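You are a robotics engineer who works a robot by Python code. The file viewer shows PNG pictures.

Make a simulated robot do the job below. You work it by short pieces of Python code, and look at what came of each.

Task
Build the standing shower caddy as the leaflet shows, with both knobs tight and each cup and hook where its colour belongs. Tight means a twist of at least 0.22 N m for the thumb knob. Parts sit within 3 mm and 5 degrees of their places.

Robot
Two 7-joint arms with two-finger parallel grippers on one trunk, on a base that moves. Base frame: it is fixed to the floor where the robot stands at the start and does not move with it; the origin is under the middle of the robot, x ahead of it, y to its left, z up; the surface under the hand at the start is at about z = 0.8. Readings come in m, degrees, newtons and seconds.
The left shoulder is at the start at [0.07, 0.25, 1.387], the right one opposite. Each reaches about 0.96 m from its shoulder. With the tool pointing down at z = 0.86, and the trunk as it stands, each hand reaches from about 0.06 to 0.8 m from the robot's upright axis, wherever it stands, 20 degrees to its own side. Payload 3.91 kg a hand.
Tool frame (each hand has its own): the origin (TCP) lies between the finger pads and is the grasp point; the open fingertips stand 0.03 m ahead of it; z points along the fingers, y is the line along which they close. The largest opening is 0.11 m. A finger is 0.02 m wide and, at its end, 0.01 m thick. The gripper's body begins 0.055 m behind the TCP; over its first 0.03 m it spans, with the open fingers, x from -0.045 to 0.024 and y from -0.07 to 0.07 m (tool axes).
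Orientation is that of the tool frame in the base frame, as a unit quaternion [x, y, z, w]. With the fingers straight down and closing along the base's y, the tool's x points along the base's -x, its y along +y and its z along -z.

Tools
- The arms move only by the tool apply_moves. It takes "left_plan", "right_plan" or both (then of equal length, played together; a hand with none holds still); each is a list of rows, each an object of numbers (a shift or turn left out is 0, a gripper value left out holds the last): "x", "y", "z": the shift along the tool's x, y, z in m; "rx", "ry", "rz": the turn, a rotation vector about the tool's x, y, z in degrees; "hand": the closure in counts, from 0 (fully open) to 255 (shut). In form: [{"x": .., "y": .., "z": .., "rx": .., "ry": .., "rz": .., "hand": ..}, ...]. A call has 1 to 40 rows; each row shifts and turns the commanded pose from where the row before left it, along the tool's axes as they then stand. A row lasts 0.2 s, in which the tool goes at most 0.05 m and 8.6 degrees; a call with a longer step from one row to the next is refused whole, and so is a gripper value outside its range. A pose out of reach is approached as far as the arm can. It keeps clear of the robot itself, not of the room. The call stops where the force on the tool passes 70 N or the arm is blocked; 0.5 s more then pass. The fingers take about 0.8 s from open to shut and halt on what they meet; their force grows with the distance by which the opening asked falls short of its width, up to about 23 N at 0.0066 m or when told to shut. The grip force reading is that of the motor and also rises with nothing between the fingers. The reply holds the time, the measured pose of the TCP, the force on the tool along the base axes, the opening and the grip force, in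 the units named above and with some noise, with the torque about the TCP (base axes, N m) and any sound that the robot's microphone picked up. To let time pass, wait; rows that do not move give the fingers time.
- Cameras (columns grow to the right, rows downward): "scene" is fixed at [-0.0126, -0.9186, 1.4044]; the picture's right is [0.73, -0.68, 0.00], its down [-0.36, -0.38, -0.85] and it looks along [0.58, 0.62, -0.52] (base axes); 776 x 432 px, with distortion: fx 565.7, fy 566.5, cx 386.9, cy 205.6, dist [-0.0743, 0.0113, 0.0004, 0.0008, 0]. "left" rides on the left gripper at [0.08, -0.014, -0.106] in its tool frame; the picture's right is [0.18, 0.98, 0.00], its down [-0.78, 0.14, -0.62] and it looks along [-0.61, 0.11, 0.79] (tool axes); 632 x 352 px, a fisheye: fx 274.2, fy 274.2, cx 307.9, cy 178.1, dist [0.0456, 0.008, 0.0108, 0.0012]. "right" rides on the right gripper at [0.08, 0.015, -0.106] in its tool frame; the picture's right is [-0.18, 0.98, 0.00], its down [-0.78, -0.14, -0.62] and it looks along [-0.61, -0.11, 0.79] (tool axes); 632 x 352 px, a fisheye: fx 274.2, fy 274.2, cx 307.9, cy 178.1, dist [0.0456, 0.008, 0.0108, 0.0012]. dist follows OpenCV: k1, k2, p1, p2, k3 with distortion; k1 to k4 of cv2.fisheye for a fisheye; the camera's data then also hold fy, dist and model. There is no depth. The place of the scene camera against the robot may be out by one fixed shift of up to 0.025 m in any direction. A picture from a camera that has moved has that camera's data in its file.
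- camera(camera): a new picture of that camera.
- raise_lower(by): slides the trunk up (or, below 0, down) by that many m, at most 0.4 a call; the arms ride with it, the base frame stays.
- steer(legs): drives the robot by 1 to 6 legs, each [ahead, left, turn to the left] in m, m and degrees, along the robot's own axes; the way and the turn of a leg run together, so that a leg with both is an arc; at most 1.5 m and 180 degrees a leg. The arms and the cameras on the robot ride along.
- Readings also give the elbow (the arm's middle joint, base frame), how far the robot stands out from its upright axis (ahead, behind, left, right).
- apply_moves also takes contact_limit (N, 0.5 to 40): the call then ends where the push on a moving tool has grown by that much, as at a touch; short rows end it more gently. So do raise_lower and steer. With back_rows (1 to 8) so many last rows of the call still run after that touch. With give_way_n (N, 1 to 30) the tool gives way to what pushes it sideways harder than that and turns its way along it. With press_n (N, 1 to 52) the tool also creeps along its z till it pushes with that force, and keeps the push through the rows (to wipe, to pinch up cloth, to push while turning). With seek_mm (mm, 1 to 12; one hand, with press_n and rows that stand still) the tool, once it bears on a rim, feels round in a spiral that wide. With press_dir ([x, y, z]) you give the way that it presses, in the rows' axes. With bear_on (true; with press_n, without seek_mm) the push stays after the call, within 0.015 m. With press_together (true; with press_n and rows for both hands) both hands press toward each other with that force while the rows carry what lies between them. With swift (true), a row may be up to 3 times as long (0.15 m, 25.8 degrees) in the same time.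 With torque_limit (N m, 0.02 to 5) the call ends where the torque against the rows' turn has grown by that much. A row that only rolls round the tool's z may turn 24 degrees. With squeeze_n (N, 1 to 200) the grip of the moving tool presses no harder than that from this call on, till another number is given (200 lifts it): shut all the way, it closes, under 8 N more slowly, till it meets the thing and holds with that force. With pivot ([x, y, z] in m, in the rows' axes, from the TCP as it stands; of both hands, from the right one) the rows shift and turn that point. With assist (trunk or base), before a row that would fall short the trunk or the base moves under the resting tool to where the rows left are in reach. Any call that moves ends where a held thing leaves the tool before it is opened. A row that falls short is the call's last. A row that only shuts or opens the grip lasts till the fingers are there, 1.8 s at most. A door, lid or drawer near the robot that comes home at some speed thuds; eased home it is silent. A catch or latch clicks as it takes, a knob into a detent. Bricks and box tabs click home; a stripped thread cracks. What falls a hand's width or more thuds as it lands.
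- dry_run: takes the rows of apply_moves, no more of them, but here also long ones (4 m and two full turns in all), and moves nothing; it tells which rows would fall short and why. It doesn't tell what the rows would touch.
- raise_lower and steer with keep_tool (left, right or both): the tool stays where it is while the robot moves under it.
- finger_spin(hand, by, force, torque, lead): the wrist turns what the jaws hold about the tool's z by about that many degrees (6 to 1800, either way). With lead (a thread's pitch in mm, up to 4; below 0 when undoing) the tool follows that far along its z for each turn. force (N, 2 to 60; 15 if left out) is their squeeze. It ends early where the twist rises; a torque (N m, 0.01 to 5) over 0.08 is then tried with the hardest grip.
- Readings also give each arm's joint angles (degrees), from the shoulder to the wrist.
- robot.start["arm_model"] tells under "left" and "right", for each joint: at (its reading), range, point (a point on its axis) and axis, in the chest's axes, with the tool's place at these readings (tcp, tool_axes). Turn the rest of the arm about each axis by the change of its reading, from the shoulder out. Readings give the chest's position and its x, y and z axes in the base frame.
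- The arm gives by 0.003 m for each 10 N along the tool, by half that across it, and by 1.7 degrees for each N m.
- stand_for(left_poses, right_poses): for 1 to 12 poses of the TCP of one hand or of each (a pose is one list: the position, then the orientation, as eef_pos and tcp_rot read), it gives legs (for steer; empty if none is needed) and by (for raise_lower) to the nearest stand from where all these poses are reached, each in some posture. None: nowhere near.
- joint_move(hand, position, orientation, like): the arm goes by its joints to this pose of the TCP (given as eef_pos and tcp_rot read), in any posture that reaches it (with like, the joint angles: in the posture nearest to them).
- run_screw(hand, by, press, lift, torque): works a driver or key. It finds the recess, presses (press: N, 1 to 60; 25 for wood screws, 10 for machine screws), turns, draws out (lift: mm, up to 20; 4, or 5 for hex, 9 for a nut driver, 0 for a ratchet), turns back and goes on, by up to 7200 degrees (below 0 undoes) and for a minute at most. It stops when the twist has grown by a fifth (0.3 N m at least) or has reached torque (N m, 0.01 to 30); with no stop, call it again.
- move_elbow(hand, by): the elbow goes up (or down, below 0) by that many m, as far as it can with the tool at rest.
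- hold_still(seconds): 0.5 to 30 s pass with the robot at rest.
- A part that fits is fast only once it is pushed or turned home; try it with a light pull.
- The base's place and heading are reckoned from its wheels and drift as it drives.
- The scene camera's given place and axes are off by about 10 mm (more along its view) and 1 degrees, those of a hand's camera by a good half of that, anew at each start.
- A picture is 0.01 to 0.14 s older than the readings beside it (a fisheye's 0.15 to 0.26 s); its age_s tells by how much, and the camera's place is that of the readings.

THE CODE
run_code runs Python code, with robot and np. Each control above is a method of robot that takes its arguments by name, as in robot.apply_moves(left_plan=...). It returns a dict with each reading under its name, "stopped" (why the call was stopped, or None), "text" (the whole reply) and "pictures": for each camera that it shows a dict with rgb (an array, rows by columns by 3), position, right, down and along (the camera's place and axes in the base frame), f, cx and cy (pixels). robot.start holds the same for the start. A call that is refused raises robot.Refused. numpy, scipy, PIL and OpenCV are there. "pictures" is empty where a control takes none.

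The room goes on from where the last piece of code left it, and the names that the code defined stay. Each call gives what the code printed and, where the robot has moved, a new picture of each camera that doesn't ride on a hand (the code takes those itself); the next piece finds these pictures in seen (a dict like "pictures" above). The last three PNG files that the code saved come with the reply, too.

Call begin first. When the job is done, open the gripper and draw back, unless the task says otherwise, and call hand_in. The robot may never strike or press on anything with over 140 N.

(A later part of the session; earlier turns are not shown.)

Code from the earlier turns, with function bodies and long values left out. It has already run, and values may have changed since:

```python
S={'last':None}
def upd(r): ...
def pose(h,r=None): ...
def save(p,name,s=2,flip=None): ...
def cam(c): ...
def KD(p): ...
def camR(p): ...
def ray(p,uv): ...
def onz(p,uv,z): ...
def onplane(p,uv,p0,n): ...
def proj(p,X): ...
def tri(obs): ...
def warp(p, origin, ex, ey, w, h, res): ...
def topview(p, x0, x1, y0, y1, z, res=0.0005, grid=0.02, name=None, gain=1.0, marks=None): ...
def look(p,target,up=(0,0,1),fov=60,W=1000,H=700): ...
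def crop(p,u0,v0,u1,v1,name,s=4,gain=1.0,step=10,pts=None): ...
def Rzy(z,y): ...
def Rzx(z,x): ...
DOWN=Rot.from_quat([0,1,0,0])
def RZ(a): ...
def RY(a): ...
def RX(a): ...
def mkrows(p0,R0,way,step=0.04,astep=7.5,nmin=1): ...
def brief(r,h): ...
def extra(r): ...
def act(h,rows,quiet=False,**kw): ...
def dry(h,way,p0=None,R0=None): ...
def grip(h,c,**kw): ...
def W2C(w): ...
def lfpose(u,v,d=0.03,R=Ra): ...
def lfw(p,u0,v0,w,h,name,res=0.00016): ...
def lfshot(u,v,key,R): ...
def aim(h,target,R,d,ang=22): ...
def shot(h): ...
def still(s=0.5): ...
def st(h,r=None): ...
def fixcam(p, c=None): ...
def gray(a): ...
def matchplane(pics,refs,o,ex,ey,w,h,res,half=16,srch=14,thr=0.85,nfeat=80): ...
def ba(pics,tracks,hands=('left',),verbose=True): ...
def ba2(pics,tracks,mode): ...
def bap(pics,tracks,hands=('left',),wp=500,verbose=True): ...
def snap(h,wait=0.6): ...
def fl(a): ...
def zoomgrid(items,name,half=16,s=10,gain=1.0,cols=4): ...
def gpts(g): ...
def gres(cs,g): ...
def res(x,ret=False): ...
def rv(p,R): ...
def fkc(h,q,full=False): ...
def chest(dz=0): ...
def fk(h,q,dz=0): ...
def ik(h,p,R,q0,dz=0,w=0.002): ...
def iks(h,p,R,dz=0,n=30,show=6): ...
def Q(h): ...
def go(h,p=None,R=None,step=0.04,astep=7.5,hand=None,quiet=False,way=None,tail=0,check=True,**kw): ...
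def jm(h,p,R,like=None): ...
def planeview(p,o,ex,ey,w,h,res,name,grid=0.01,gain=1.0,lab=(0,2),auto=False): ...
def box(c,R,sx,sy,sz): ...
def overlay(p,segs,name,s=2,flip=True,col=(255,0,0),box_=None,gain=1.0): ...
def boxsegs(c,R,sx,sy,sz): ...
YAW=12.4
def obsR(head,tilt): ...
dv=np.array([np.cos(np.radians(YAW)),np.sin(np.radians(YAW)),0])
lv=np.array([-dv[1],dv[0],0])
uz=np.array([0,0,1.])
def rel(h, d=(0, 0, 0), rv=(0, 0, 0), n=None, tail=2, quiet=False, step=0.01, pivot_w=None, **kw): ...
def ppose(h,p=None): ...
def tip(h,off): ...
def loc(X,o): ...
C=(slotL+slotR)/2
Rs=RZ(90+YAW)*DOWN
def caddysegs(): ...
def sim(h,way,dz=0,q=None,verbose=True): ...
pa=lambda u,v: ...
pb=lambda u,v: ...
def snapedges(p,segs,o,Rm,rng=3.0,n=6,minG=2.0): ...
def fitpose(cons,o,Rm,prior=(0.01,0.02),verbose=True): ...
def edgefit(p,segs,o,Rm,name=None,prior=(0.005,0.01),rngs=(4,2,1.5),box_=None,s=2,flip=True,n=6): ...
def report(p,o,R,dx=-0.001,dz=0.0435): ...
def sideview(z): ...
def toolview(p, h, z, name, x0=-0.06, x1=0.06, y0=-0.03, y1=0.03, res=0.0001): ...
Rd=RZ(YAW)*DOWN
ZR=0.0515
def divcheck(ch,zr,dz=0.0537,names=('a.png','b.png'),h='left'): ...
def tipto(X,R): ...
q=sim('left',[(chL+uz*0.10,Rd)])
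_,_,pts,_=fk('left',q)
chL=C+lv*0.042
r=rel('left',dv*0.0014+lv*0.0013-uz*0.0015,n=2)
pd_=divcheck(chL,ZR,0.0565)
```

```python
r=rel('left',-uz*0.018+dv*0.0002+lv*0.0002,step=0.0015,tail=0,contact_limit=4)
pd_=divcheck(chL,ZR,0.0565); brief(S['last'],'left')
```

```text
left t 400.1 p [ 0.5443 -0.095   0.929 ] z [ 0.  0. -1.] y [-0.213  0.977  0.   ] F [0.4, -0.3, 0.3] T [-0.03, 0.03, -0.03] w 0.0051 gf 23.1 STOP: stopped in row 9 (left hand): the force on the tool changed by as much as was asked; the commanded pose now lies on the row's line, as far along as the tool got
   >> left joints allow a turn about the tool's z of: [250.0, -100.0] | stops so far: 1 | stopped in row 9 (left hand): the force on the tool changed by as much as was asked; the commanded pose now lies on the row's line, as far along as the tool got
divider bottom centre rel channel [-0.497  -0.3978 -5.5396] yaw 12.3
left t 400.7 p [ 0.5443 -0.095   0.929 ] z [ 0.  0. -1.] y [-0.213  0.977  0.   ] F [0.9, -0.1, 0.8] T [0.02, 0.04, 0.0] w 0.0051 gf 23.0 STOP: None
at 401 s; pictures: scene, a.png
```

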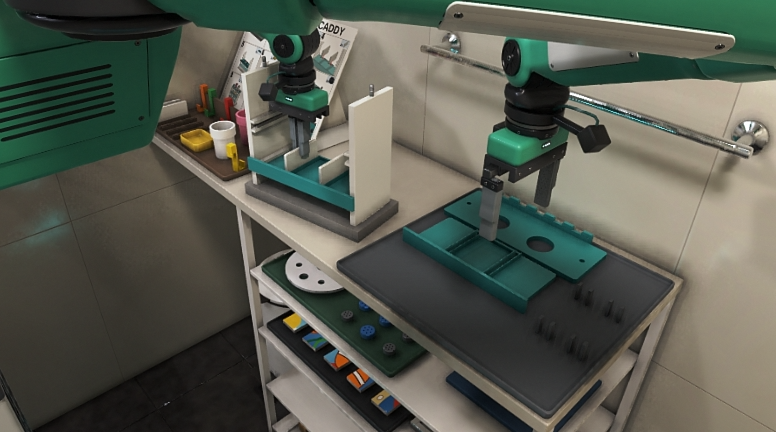

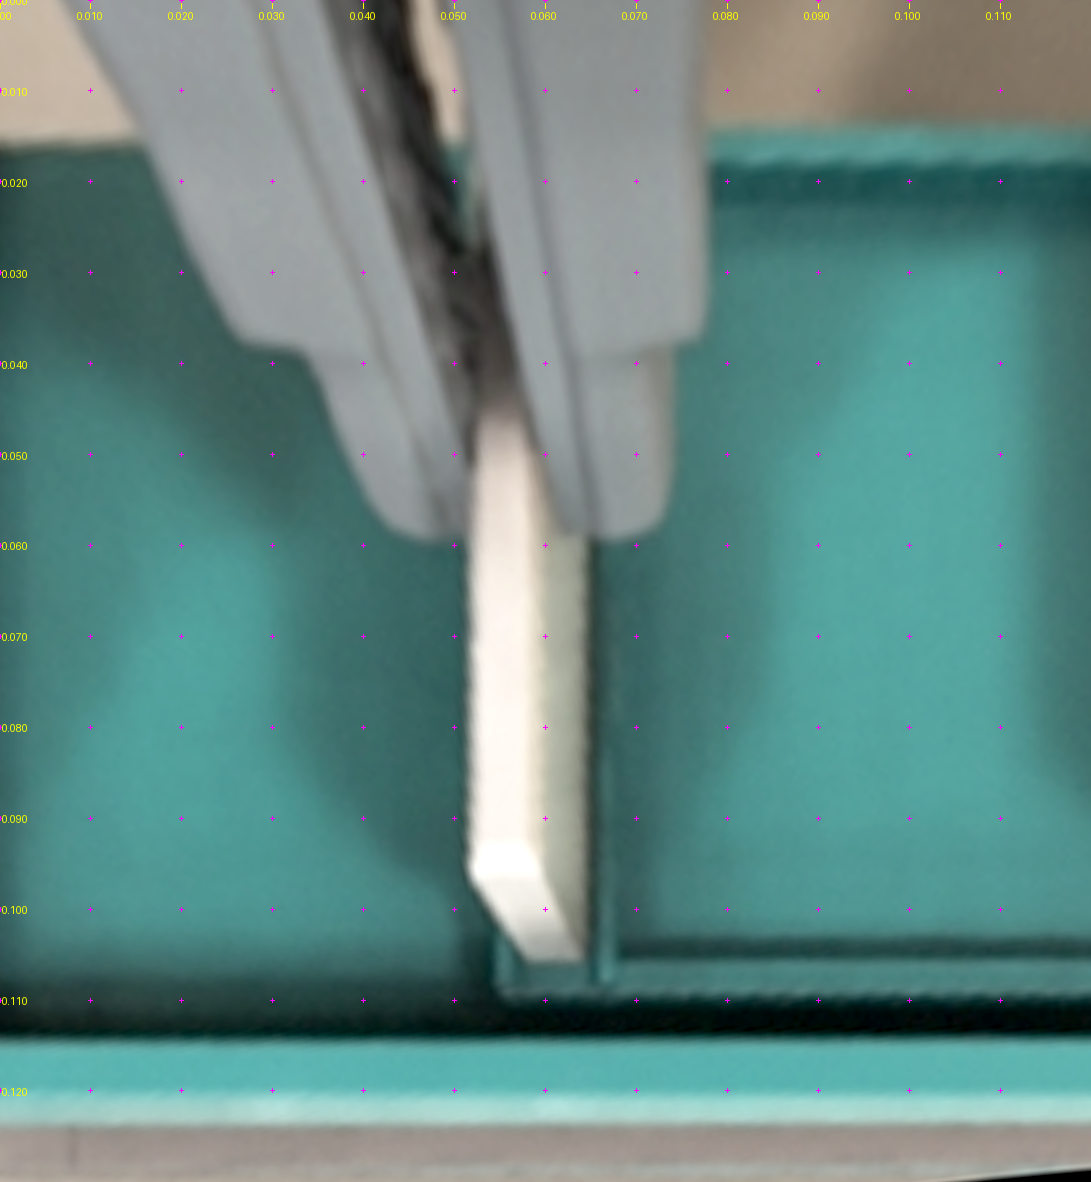

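```python
r=rel('left',uz*0.0015+dv*0.0011,n=2)
pd_=divcheck(chL,ZR,0.0565,names=('b.png',))
r=rel('left',-uz*0.012,step=0.0015,tail=0,contact_limit=4)
pd_=divcheck(chL,ZR,0.0565); brief(S['last'],'left')
```

```text
left t 402.1 p [ 0.5455 -0.0942  0.9277] z [ 0.  0. -1.] y [-0.213  0.977  0.   ] F [-0.3, -1.4, 0.3] T [-0.07, 0.02, 0.02] w 0.0051 gf 23.1 STOP: None
   >> left joints allow a turn about the tool's z of: [250.0, -100.0] | stops so far: 1
divider bottom centre rel channel [ 1.3771  0.4271 -4.8972] yaw 12.29
left t 404.0 p [ 0.5456 -0.0941  0.9273] z [ 0.  0. -1.] y [-0.213  0.977  0.   ] F [-0.1, -0.5, 0.2] T [-0.01, 0.03, 0.03] w 0.0051 gf 23.1 STOP: stopped in row 4 (left hand): the force on the tool changed by as much as was asked; the commanded pose now lies on the row's line, as far along as the tool got
   >> left joints allow a turn about the tool's z of: [250.0, -100.0] | stops so far: 1 | stopped in row 4 (left hand): the force on the tool changed by as much as was asked; the commanded pose now lies on the row's line, as far along as the tool got
divider bottom centre rel channel [ 1.494   0.4953 -5.2729] yaw 12.3
left t 404.6 p [ 0.5456 -0.0941  0.9273] z [ 0.  0. -1.] y [-0.213  0.977  0.   ] F [1.3, 0.6, 0.2] T [-0.03, 0.02, -0.02] w 0.0051 gf 22.8 STOP: None
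at 405 s; pictures: scene, b.png, a.png
```

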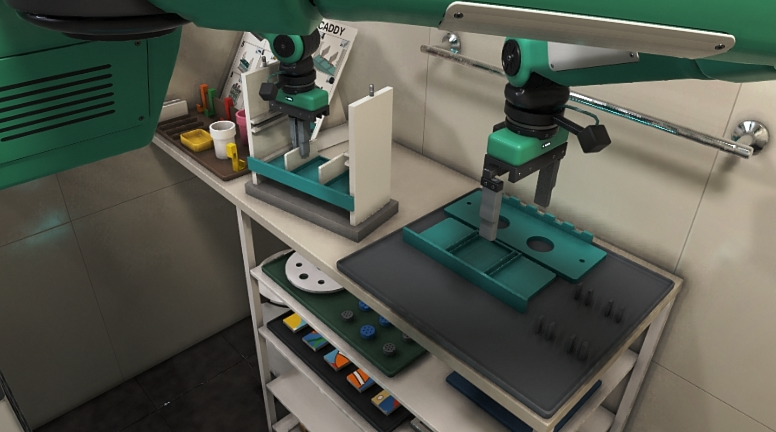

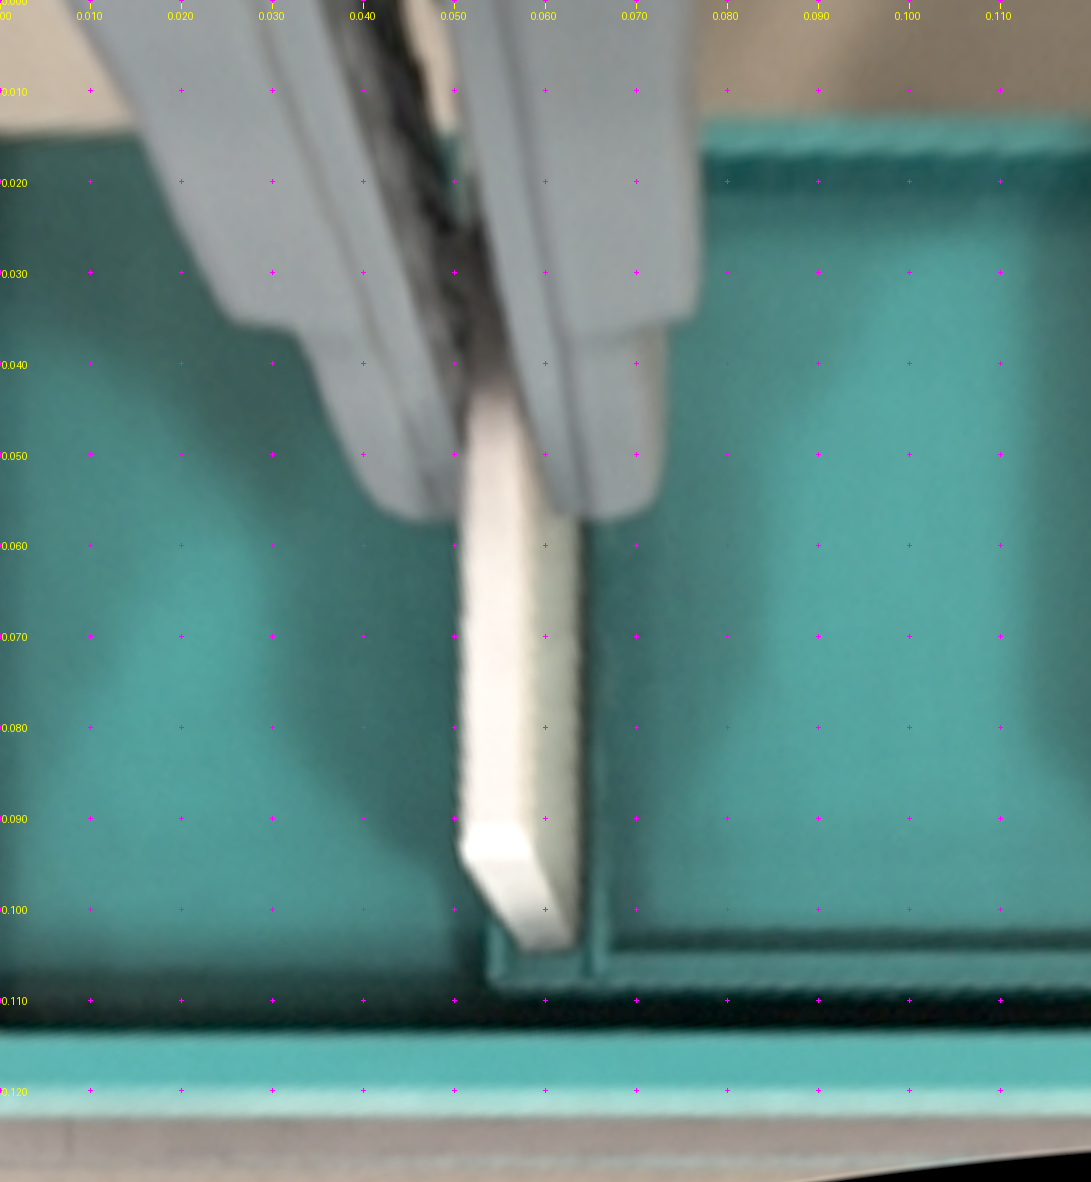

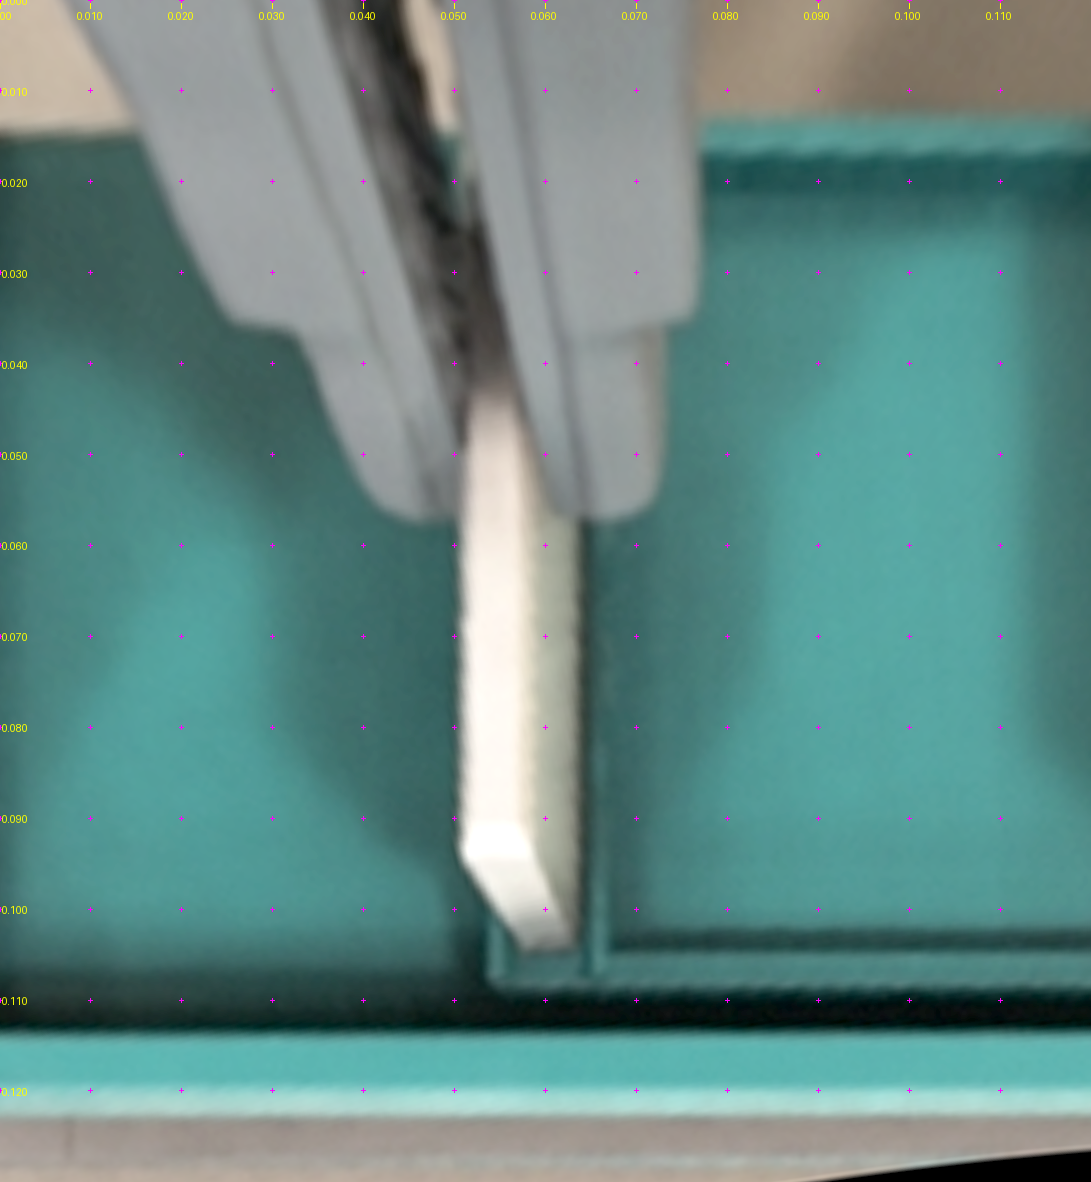

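```python
r=rel('left',uz*0.001,n=1,quiet=True)
r=still(1.0); brief(r,'left')
r=rel('left',dv*0.003,n=4,tail=0)
r=still(1.0); brief(r,'left')
pd_=divcheck(chL,ZR,0.0565)
r=rel('left',-dv*0.003,n=3)
r=still(1.0); brief(r,'left')
```

```text
left t 406.2 p [ 0.5461 -0.0934  0.9294] z [ 0.  0. -1.] y [-0.213  0.977  0.   ] F [-0.3, -1.2, 0.2] T [-0.06, 0.0, 0.01] w 0.0051 gf 22.8 STOP: None
left t 407.1 p [ 0.5463 -0.0932  0.928 ] z [-0.006 -0.001 -1.   ] y [-0.215  0.977  0.001] F [-2.0, -0.5, -1.2] T [-0.03, 0.16, 0.02] w 0.0051 gf 22.7 STOP: None
   >> left joints allow a turn about the tool's z of: [250.0, -100.0] | stops so far: 1
left t 408.1 p [ 0.5464 -0.0932  0.9281] z [-0.006 -0.001 -1.   ] y [-0.215  0.977  0.001] F [-2.2, 0.0, -1.6] T [-0.03, 0.15, 0.03] w 0.0051 gf 23.0 STOP: None
divider bottom centre rel channel [ 2.0781  1.0329 -3.4412] yaw 12.29
left t 409.8 p [ 0.545  -0.0948  0.9288] z [ 0.002  0.    -1.   ] y [-0.215  0.977 -0.   ] F [0.5, 0.5, -0.3] T [0.04, -0.02, 0.01] w 0.0051 gf 23.2 STOP: None
   >> left joints allow a turn about the tool's z of: [250.0, -100.0] | stops so far: 1
left t 410.8 p [ 0.5448 -0.0948  0.9287] z [ 0.  0. -1.] y [-0.215  0.977  0.   ] F [0.9, -0.2, -0.2] T [-0.03, 0.0, 0.02] w 0.0051 gf 22.9 STOP: None
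at 411 s; pictures: scene, a.png
```

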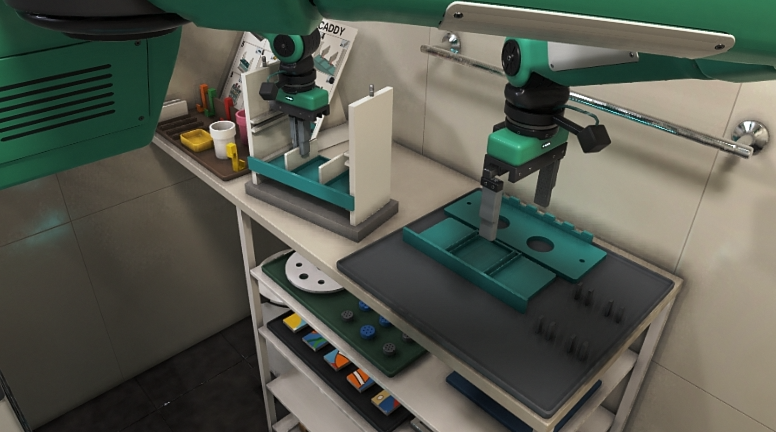

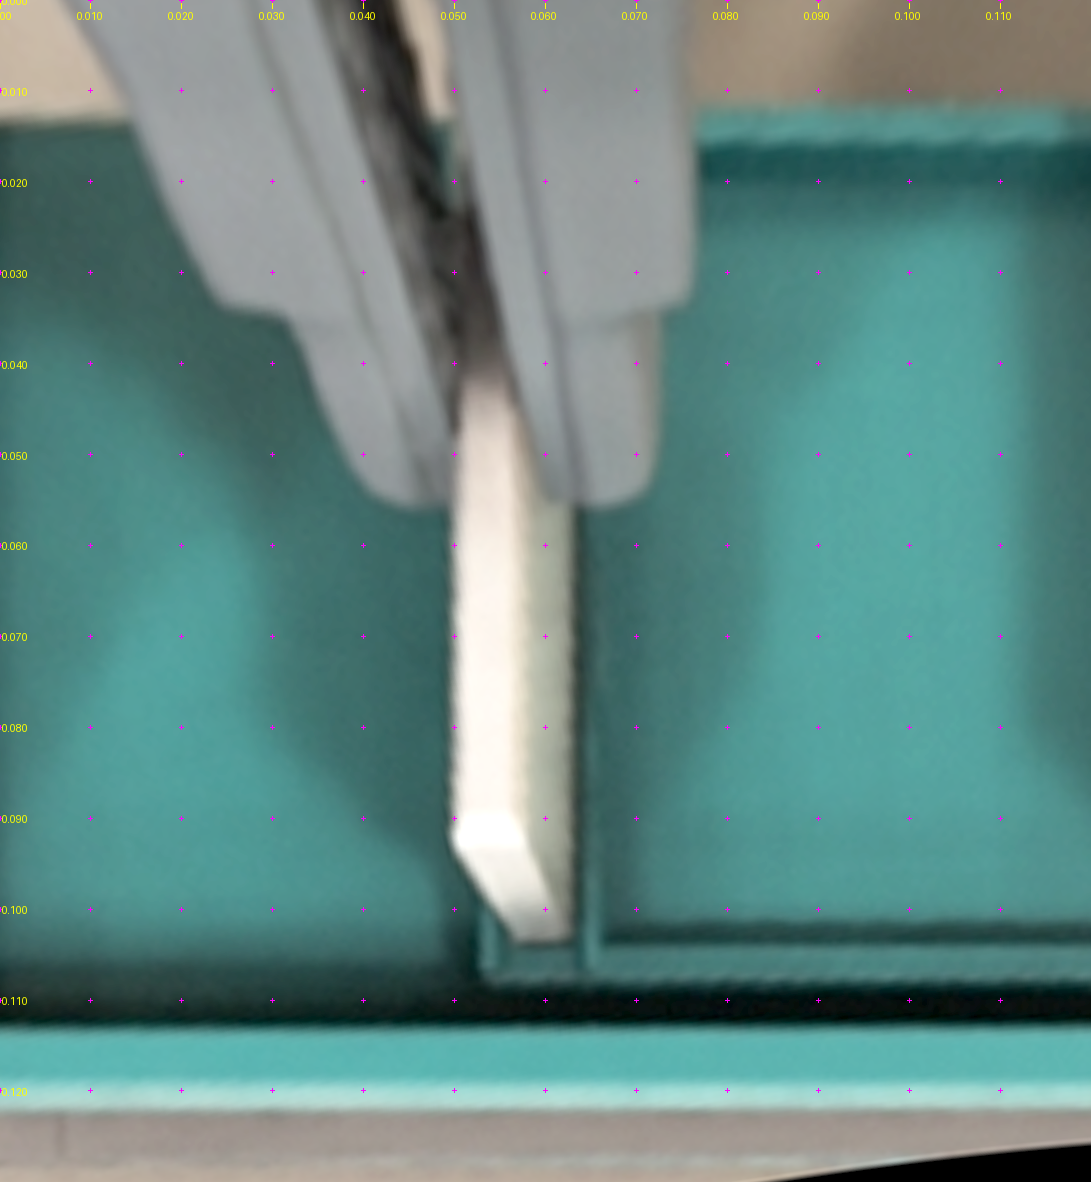

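```python
r=rel('left',dv*0.0004-uz*0.006,n=5)
fz=r['left_wrist_force'][2]
r=rel('left',uz*max(0,fz-2)*0.00035,n=2)
r=grip('left',W2C(0.018))
r=rel('left',uz*0.05,step=0.015)
r=go('left',C+uz*0.20-dv*0.03,Rd,step=0.02,hand=W2C(0.03))
pe_=snap('left'); save(pe_,'a.png',2,flip=True)
planeview(pe_,C+uz*0.0825+dv*0.07+lv*0.07,-lv,-dv,0.14,0.14,0.00014,'b.png',lab=None,auto=True)
```

```text
left t 412.3 p [ 0.5467 -0.0947  0.9275] z [-0.002 -0.    -1.   ] y [-0.217  0.976  0.   ] F [-0.7, 1.2, 12.4] T [0.05, 0.22, 0.04] w 0.0051 gf 23.0 STOP: None
   >> left joints allow a turn about the tool's z of: [250.0, -100.0] | stops so far: 1
left t 413.2 p [ 0.5467 -0.0948  0.9277] z [-0.002 -0.    -1.   ] y [-0.217  0.976  0.   ] F [0.8, 1.1, 3.6] T [0.03, 0.08, -0.03] w 0.0051 gf 23.0 STOP: None
   >> left joints allow a turn about the tool's z of: [250.0, -100.0] | stops so far: 1
left t 414.2 p [ 0.5448 -0.0936  0.9261] z [-0.002 -0.    -1.   ] y [-0.217  0.976  0.   ] F [0.2, -0.3, 0.2] T [-0.02, -0.01, 0.02] w 0.0183 gf 0.1 STOP: None
   >> left joints allow a turn about the tool's z of: [250.0, -100.0] | stops so far: 1
left t 415.5 p [ 0.5454 -0.0938  0.9761] z [-0.002 -0.    -1.   ] y [-0.217  0.976  0.   ] F [-0.2, 0.0, -0.5] T [0.01, -0.03, 0.0] w 0.0183 gf 0.1 STOP: None
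   >> left joints allow a turn about the tool's z of: [240.0, -100.0] | stops so far: 1
left t 416.8 p [ 0.5252 -0.142   1.0251] z [ 0.003 -0.006 -1.   ] y [-0.215  0.977 -0.006] F [0.5, -1.0, 0.6] T [0.0, -0.01, 0.01] w 0.0299 gf 0.1 STOP: None
   >> left joints allow a turn about the tool's z of: [250.0, -90.0] | stops so far: 1
at 417 s; pictures: scene, a.png, b.png
```

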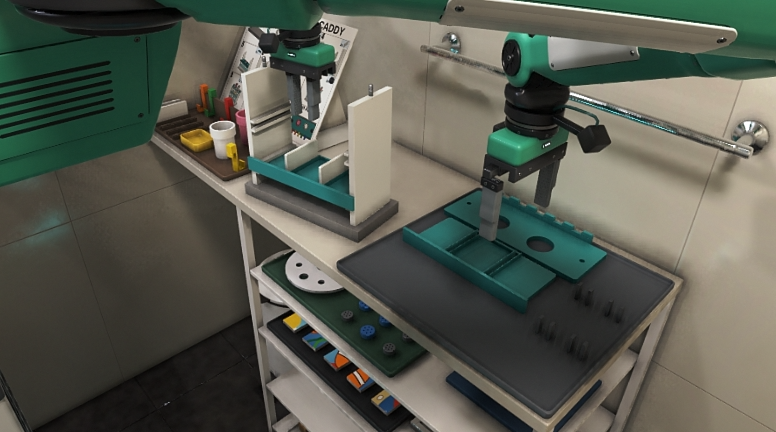

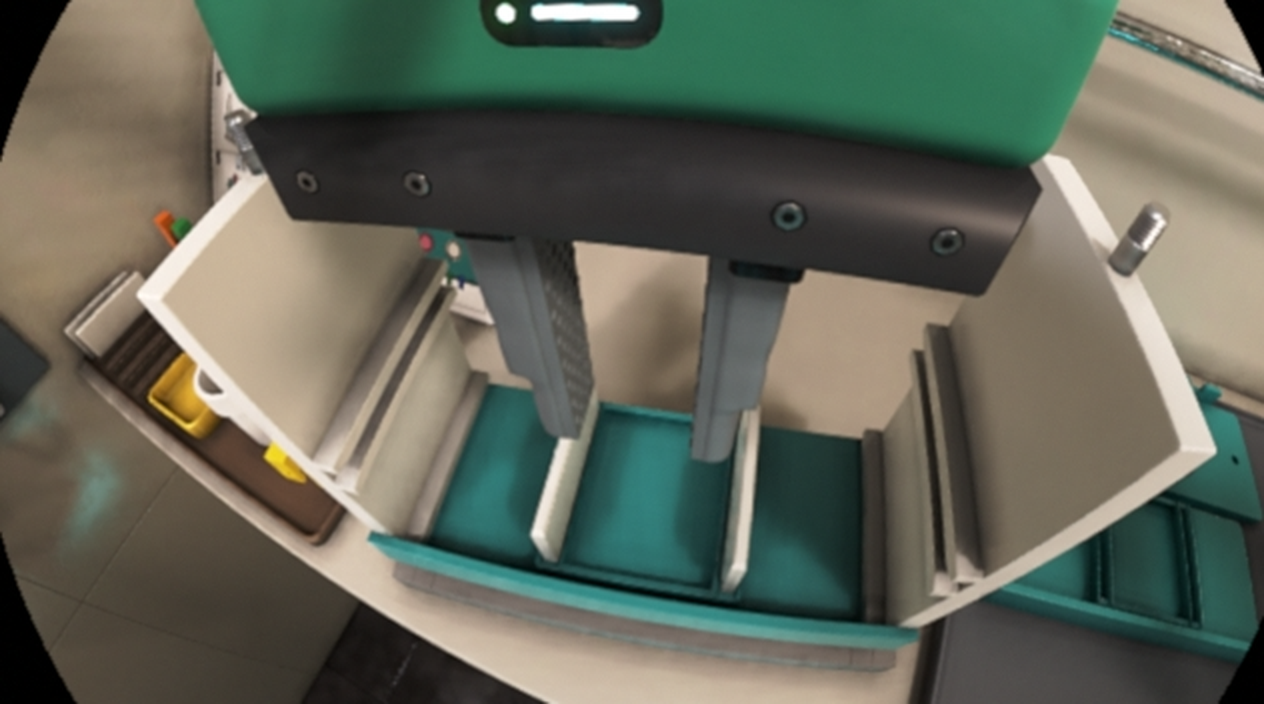

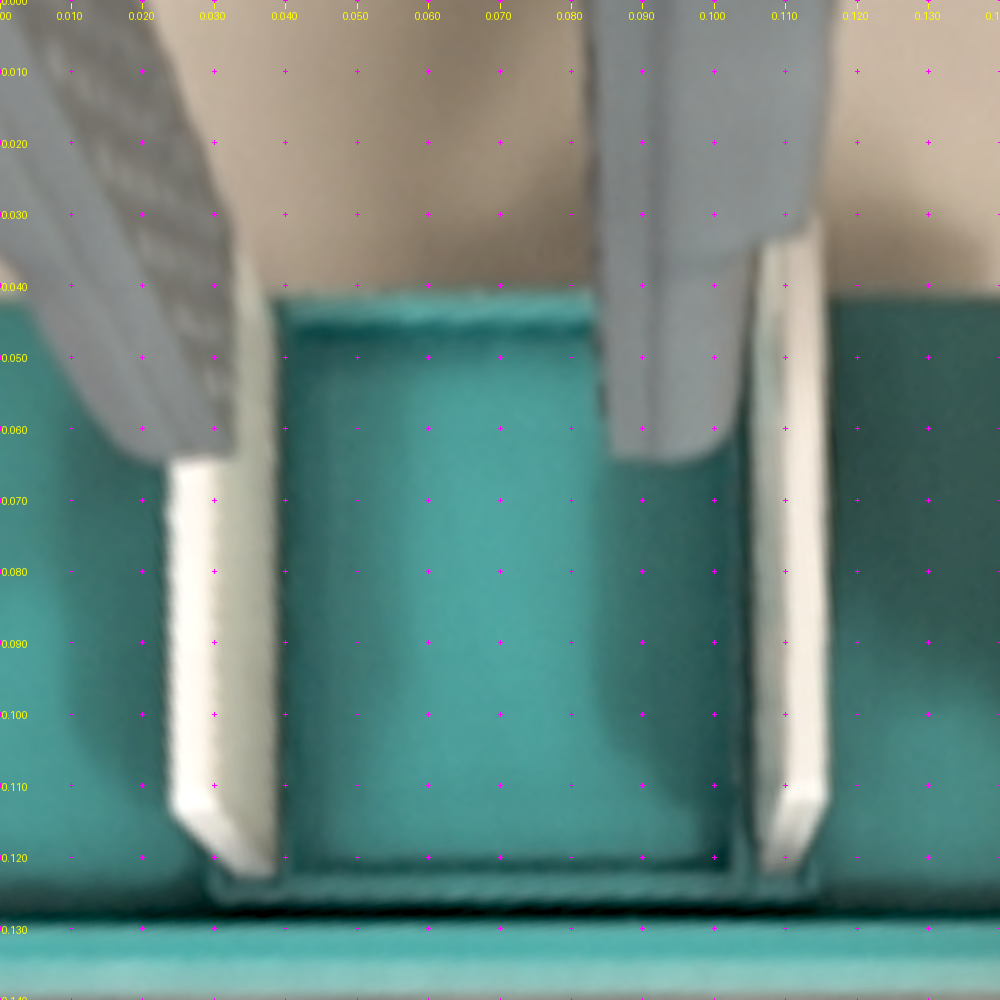

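```python
r=go('left',C+uz*0.33,Rd,step=0.03,quiet=True)
r=go('left',[0.57,0.10,1.16],DOWN,step=0.035,quiet=True); st('left')
Rfv=RZ(YAW+10)*RY(-35)*DOWN
r=go('right',way=[([0.46,-0.45,1.02],RZ(50)*DOWN),(C-dv*0.15-lv*0.03+uz*0.13,Rfv)],astep=8); st('right')
p6=snap('right'); save(p6,'a.png',2,flip=True); print(loc(p6['position'],C))
planeview(p6,C-dv*0.044+lv*0.14+uz*0.16,-lv,-uz,0.28,0.17,0.0002,'b.png',lab=None,auto=True)
```

```text
elbow [0.2416, 0.2664, 1.4223] out [0.603, 0.29, 0.698, 0.613] q [106.5, 69.8, -116.2, 101.6, 93.5, -78.4, 30.6]
right t 424.3 p [ 0.4104 -0.1956  0.9526] z [ 0.532  0.218 -0.818] y [-0.381  0.925 -0.001] F [0.1, 0.2, -0.1] T [0.01, 0.01, 0.01] w 0.11 gf 0.0 STOP: None
   >> right joints allow a turn about the tool's z of: [140.0, -300.0] | stops so far: 1
  elbow [0.4282, -0.5822, 1.1716] out [0.603, 0.29, 0.698, 0.312] q [58.7, -0.1, -109.0, 104.2, 19.1, -83.3, 94.5]
[-271.2178  -34.466   162.6788]
at 425 s; pictures: scene, a.png, b.png
```

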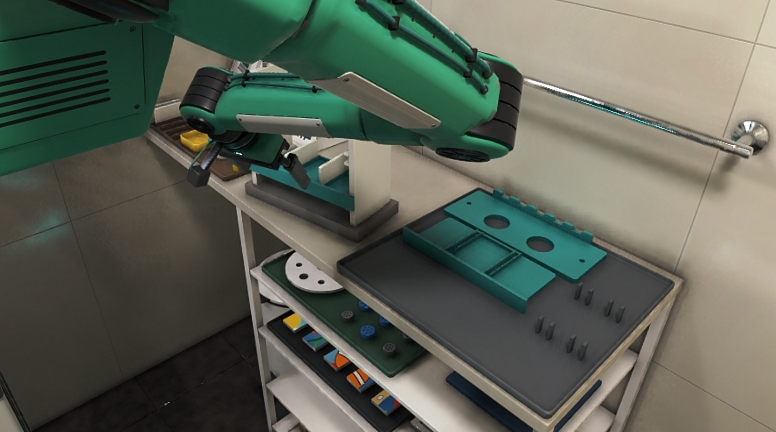

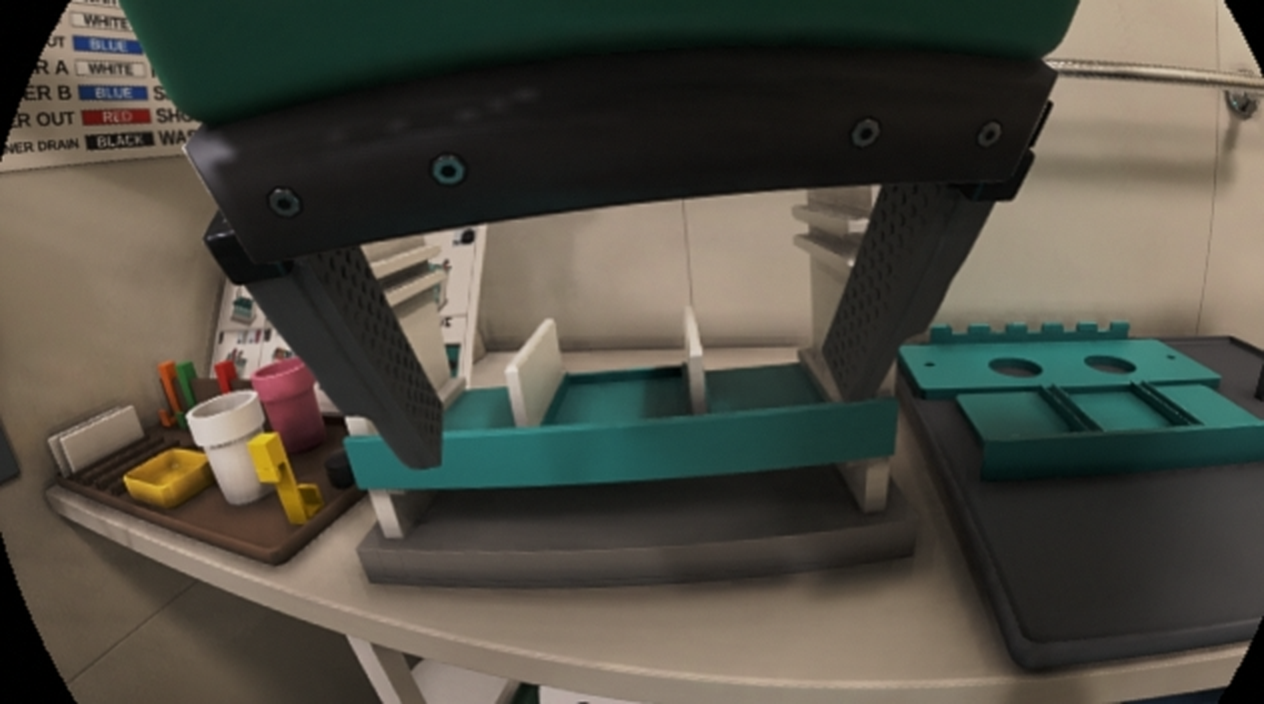

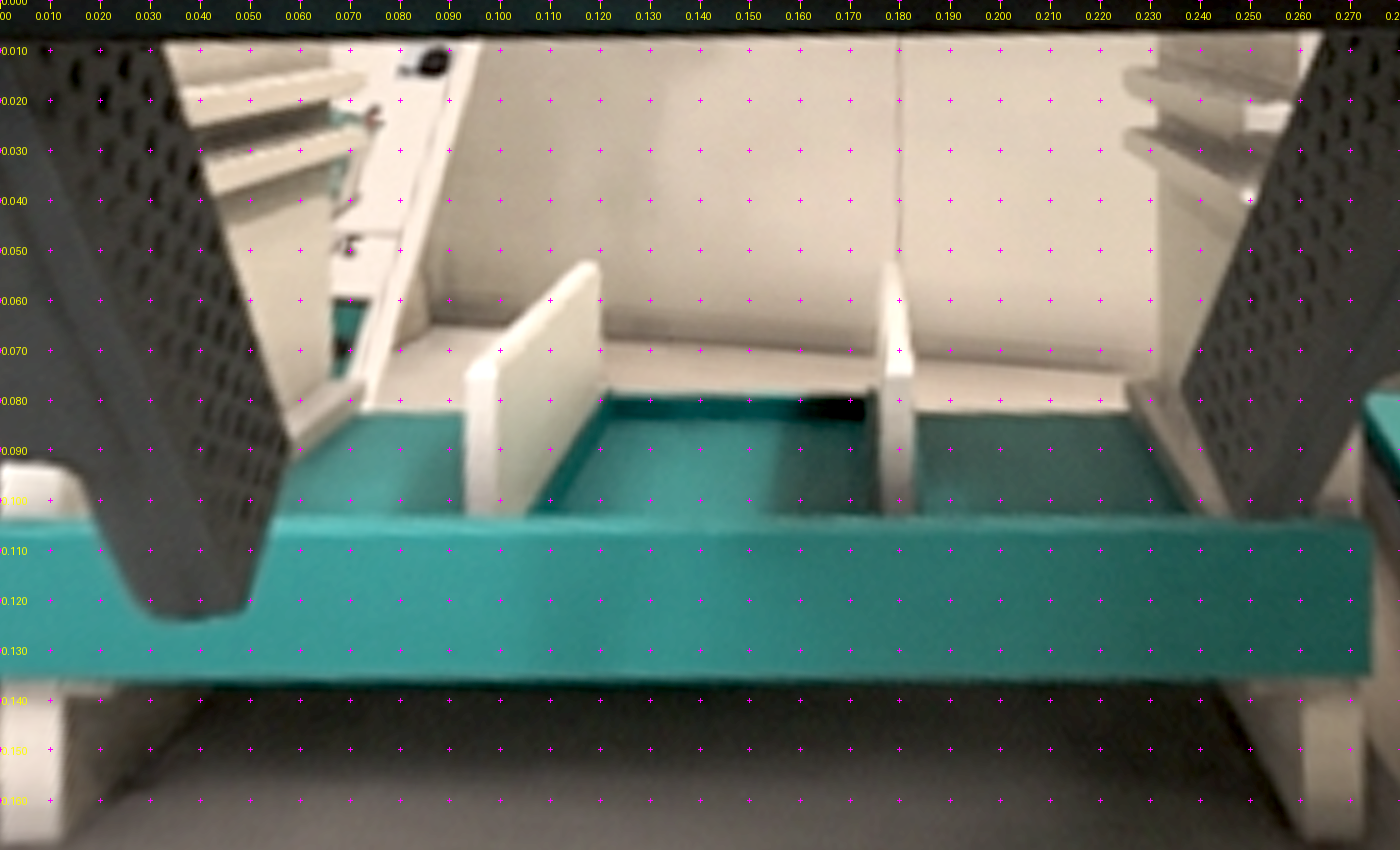

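```python
Rs0=RZ(90.7)*DOWN
r=go('right',way=[([0.44,-0.42,1.0],RZ(50)*DOWN),([0.5865,-0.475,0.95],Rs0),([0.5865,-0.475,0.885],Rs0)],astep=8,step=0.03,hand=W2C(0.03),tail=2); st('right')
p=snap('right'); planeview(p,[0.70,-0.39,0.8205],[0,-1,0],[-1,0,0],0.17,0.13,0.00015,'a.png',lab=(1,0),auto=True)
planeview(p,[0.62,-0.39,0.833],[0,-1,0],[-1,0,0],0.17,0.06,0.00015,'b.png',lab=(1,0),auto=True)
print(ppose('right',p)[0])
```

```text
right t 428.9 p [ 0.59   -0.4755  0.8856] z [-0.003 -0.    -1.   ] y [-1.    -0.011  0.003] F [0.3, -0.6, -0.2] T [-0.02, -0.01, 0.0] w 0.0299 gf 0.1 STOP: None
   >> right joints allow a turn about the tool's z of: [200.0, -150.0] | stops so far: 1
  elbow [0.4379, -0.7584, 1.2707] out [0.626, 0.29, 0.698, 0.488] q [73.1, 25.4, -113.0, 84.5, 75.5, -59.1, -24.4]
[ 0.5886 -0.4756  0.8851]
at 430 s; pictures: scene, a.png, b.png
```

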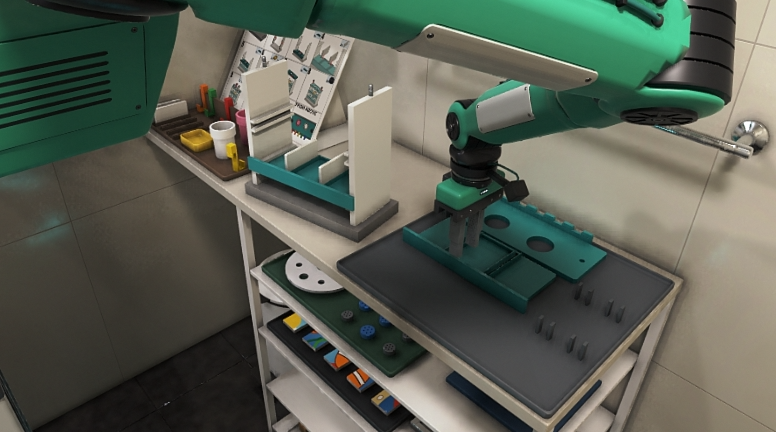

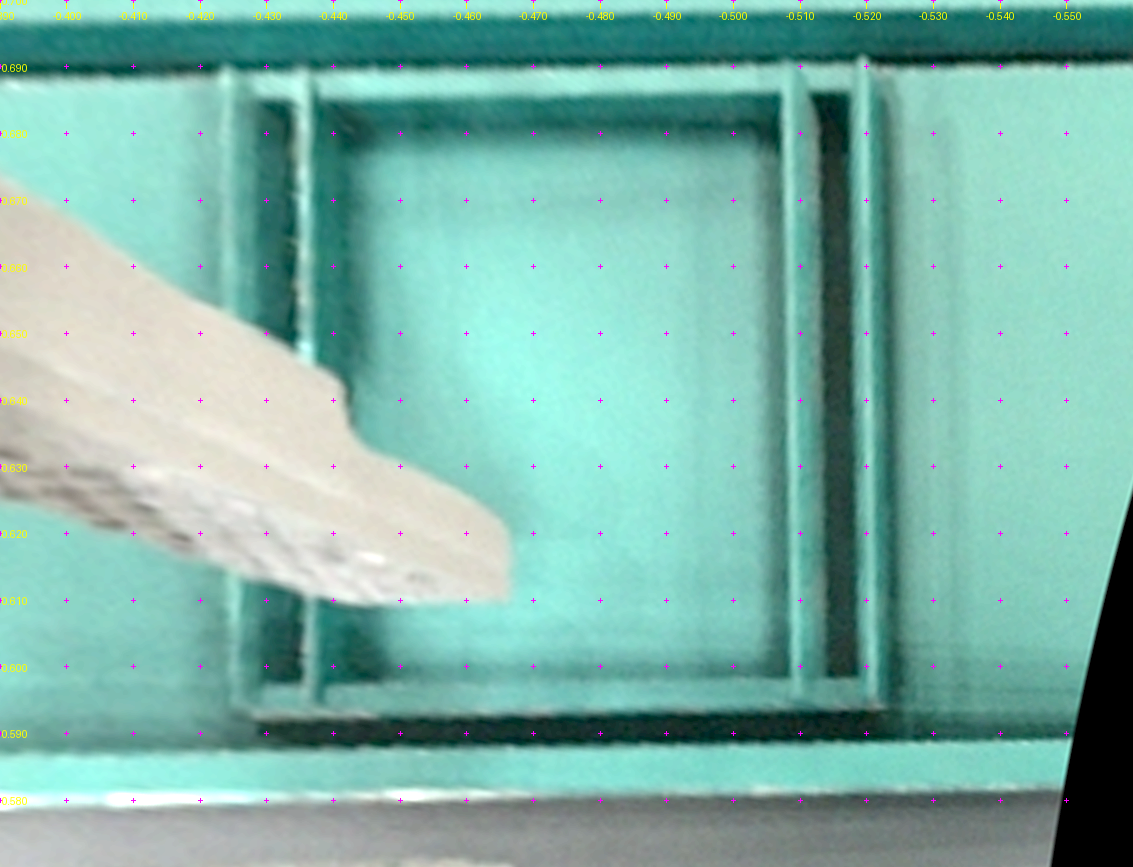

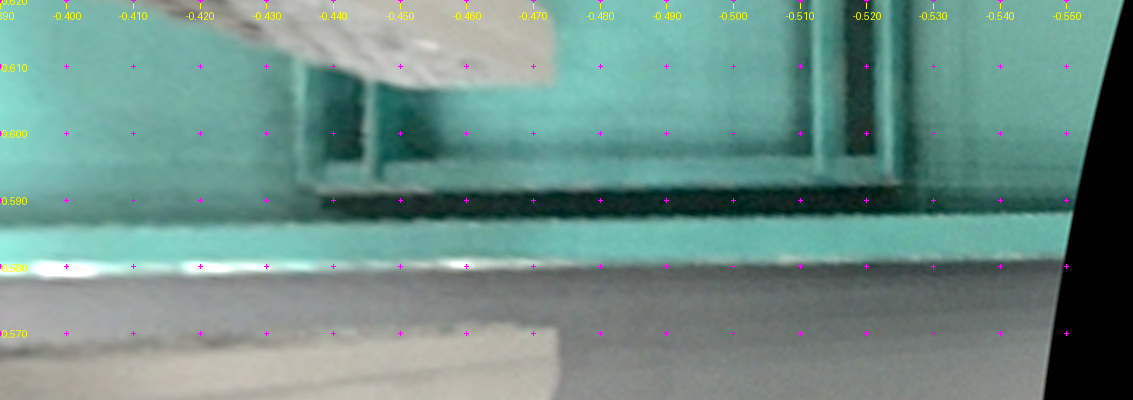

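```python
Rs0=RZ(90.85)*DOWN
r=go('right',[0.5845,-0.4730,0.868],Rs0,hand=W2C(0.016),step=0.01,tail=3)
r=go('right',[0.5845,-0.4730,0.846],Rs0,step=0.003,contact_limit=3)
p=snap('right'); planeview(p,[0.62,-0.39,0.833],[0,-1,0],[-1,0,0],0.17,0.06,0.00015,'b.png',lab=(1,0),auto=True); print(ppose('right',p)[0])
```

```text
right t 430.6 p [ 0.5834 -0.4732  0.8675] z [-0.003  0.003 -1.   ] y [-1.    -0.017  0.003] F [0.9, 0.5, -0.1] T [0.0, -0.02, 0.03] w 0.0157 gf 0.0 STOP: None
   >> right joints allow a turn about the tool's z of: [250.0, -150.0] | stops so far: 1
right t 432.8 p [ 0.5839 -0.4734  0.8516] z [-0.003  0.003 -1.   ] y [-1.    -0.017  0.003] F [0.0, 0.5, -0.4] T [-0.01, -0.04, -0.01] w 0.0157 gf 0.0 STOP: stopped in row 8 (right hand): the force on the tool changed by as much as was asked; the commanded pose now lies on the row's line, as far along as the tool got
   >> right joints allow a turn about the tool's z of: [250.0, -150.0] | stops so far: 1 | stopped in row 8 (right hand): the force on the tool changed by as much as was asked; the commanded pose now lies on the row's line, as far along as the tool got
[ 0.5859 -0.4728  0.8509]
at 433 s; pictures: scene, b.png
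```

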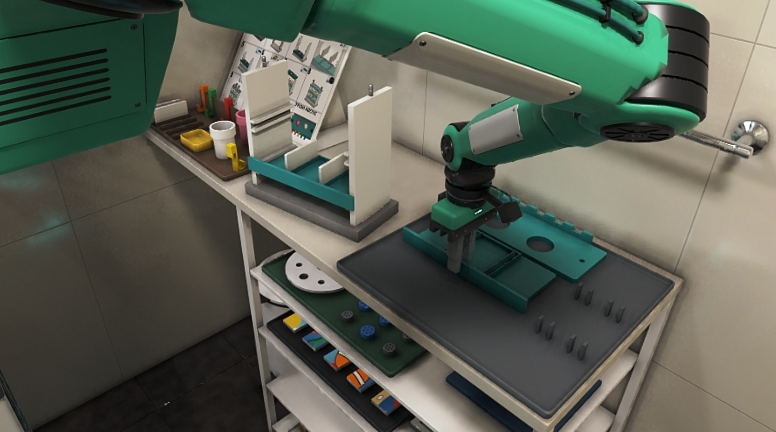

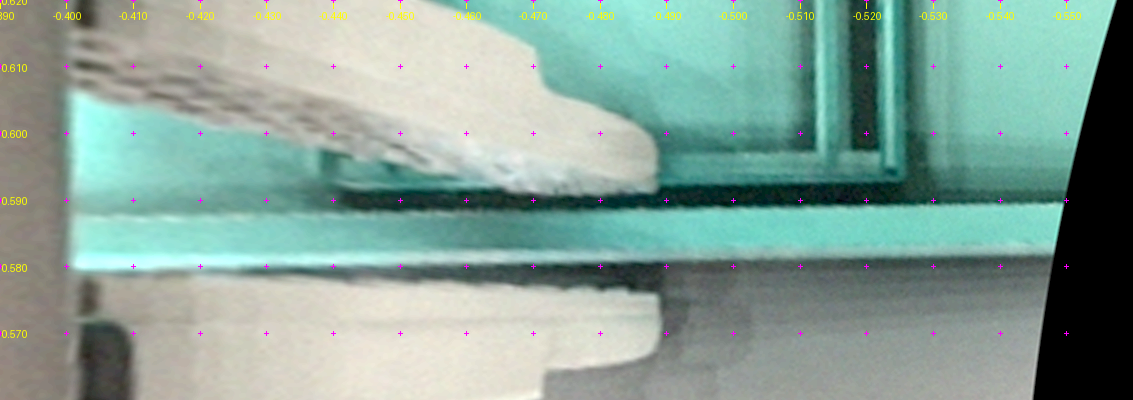

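```python
r=rel('right',[0,0,0.0008],n=1,quiet=True)
r=grip('right',255); assert r['right_width']>0.004
p0=snap('right'); G0=ppose('right',p0); print(G0[0],G0[1].apply([0,0,1]))
r=rel('right',[-0.002,0,0.04],step=0.008,tail=3)
p1=snap('right'); tp,tR=ppose('right',p1)
planeview(p1,tp+tR.apply([-0.07,0.02,0.031]),tR.apply([1,0,0]),tR.apply([0,-1,0]),0.15,0.15,0.00015,'a.png',lab=None,auto=True)
zs=0.8245+0.129+0.0435
pre=C-dv*0.195; pre[2]=zs
r=go('right',way=[([0.50,-0.475,0.96],Rs0),([0.37,-0.44,zs],Rs),([0.36,-0.19,zs],Rs),(pre,Rs)],step=0.02,astep=4,tail=2); st('right')
p2=snap('right'); overlay(p2,caddysegs(),'b.png',gain=1.3)
```

```text
right t 435.1 p [ 0.5854 -0.4725  0.8515] z [ 0.003 -0.006 -1.   ] y [-1.    -0.014 -0.003] F [1.1, -0.2, 0.3] T [-0.1, -0.04, -0.01] w 0.0056 gf 23.0 STOP: None
   >> right joints allow a turn about the tool's z of: [250.0, -150.0] | stops so far: 1
[ 0.5853 -0.473   0.8522] [ 0.0023 -0.0029 -1.    ]
right t 437.6 p [ 0.5832 -0.4739  0.8919] z [ 0.001 -0.004 -1.   ] y [-1.    -0.017 -0.001] F [-0.4, 0.5, -2.4] T [0.03, 0.12, -0.01] w 0.0056 gf 22.8 STOP: None
   >> right joints allow a turn about the tool's z of: [200.0, -150.0] | stops so far: 1
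right t 444.2 p [ 0.3644 -0.1771  0.999 ] z [-0.001  0.006 -1.   ] y [-0.977 -0.214 -0.001] F [0.3, -0.7, -2.8] T [-0.04, 0.11, -0.02] w 0.0056 gf 23.3 STOP: None
   >> right joints allow a turn about the tool's z of: [190.0, -180.0] | stops so far: 1
  elbow [0.4652, -0.5269, 1.2688] out [0.603, 0.29, 0.699, 0.314] q [73.2, -8.1, -106.5, 97.6, 70.8, -78.6, 7.6]
at 445 s; pictures: scene, a.png, b.png
```

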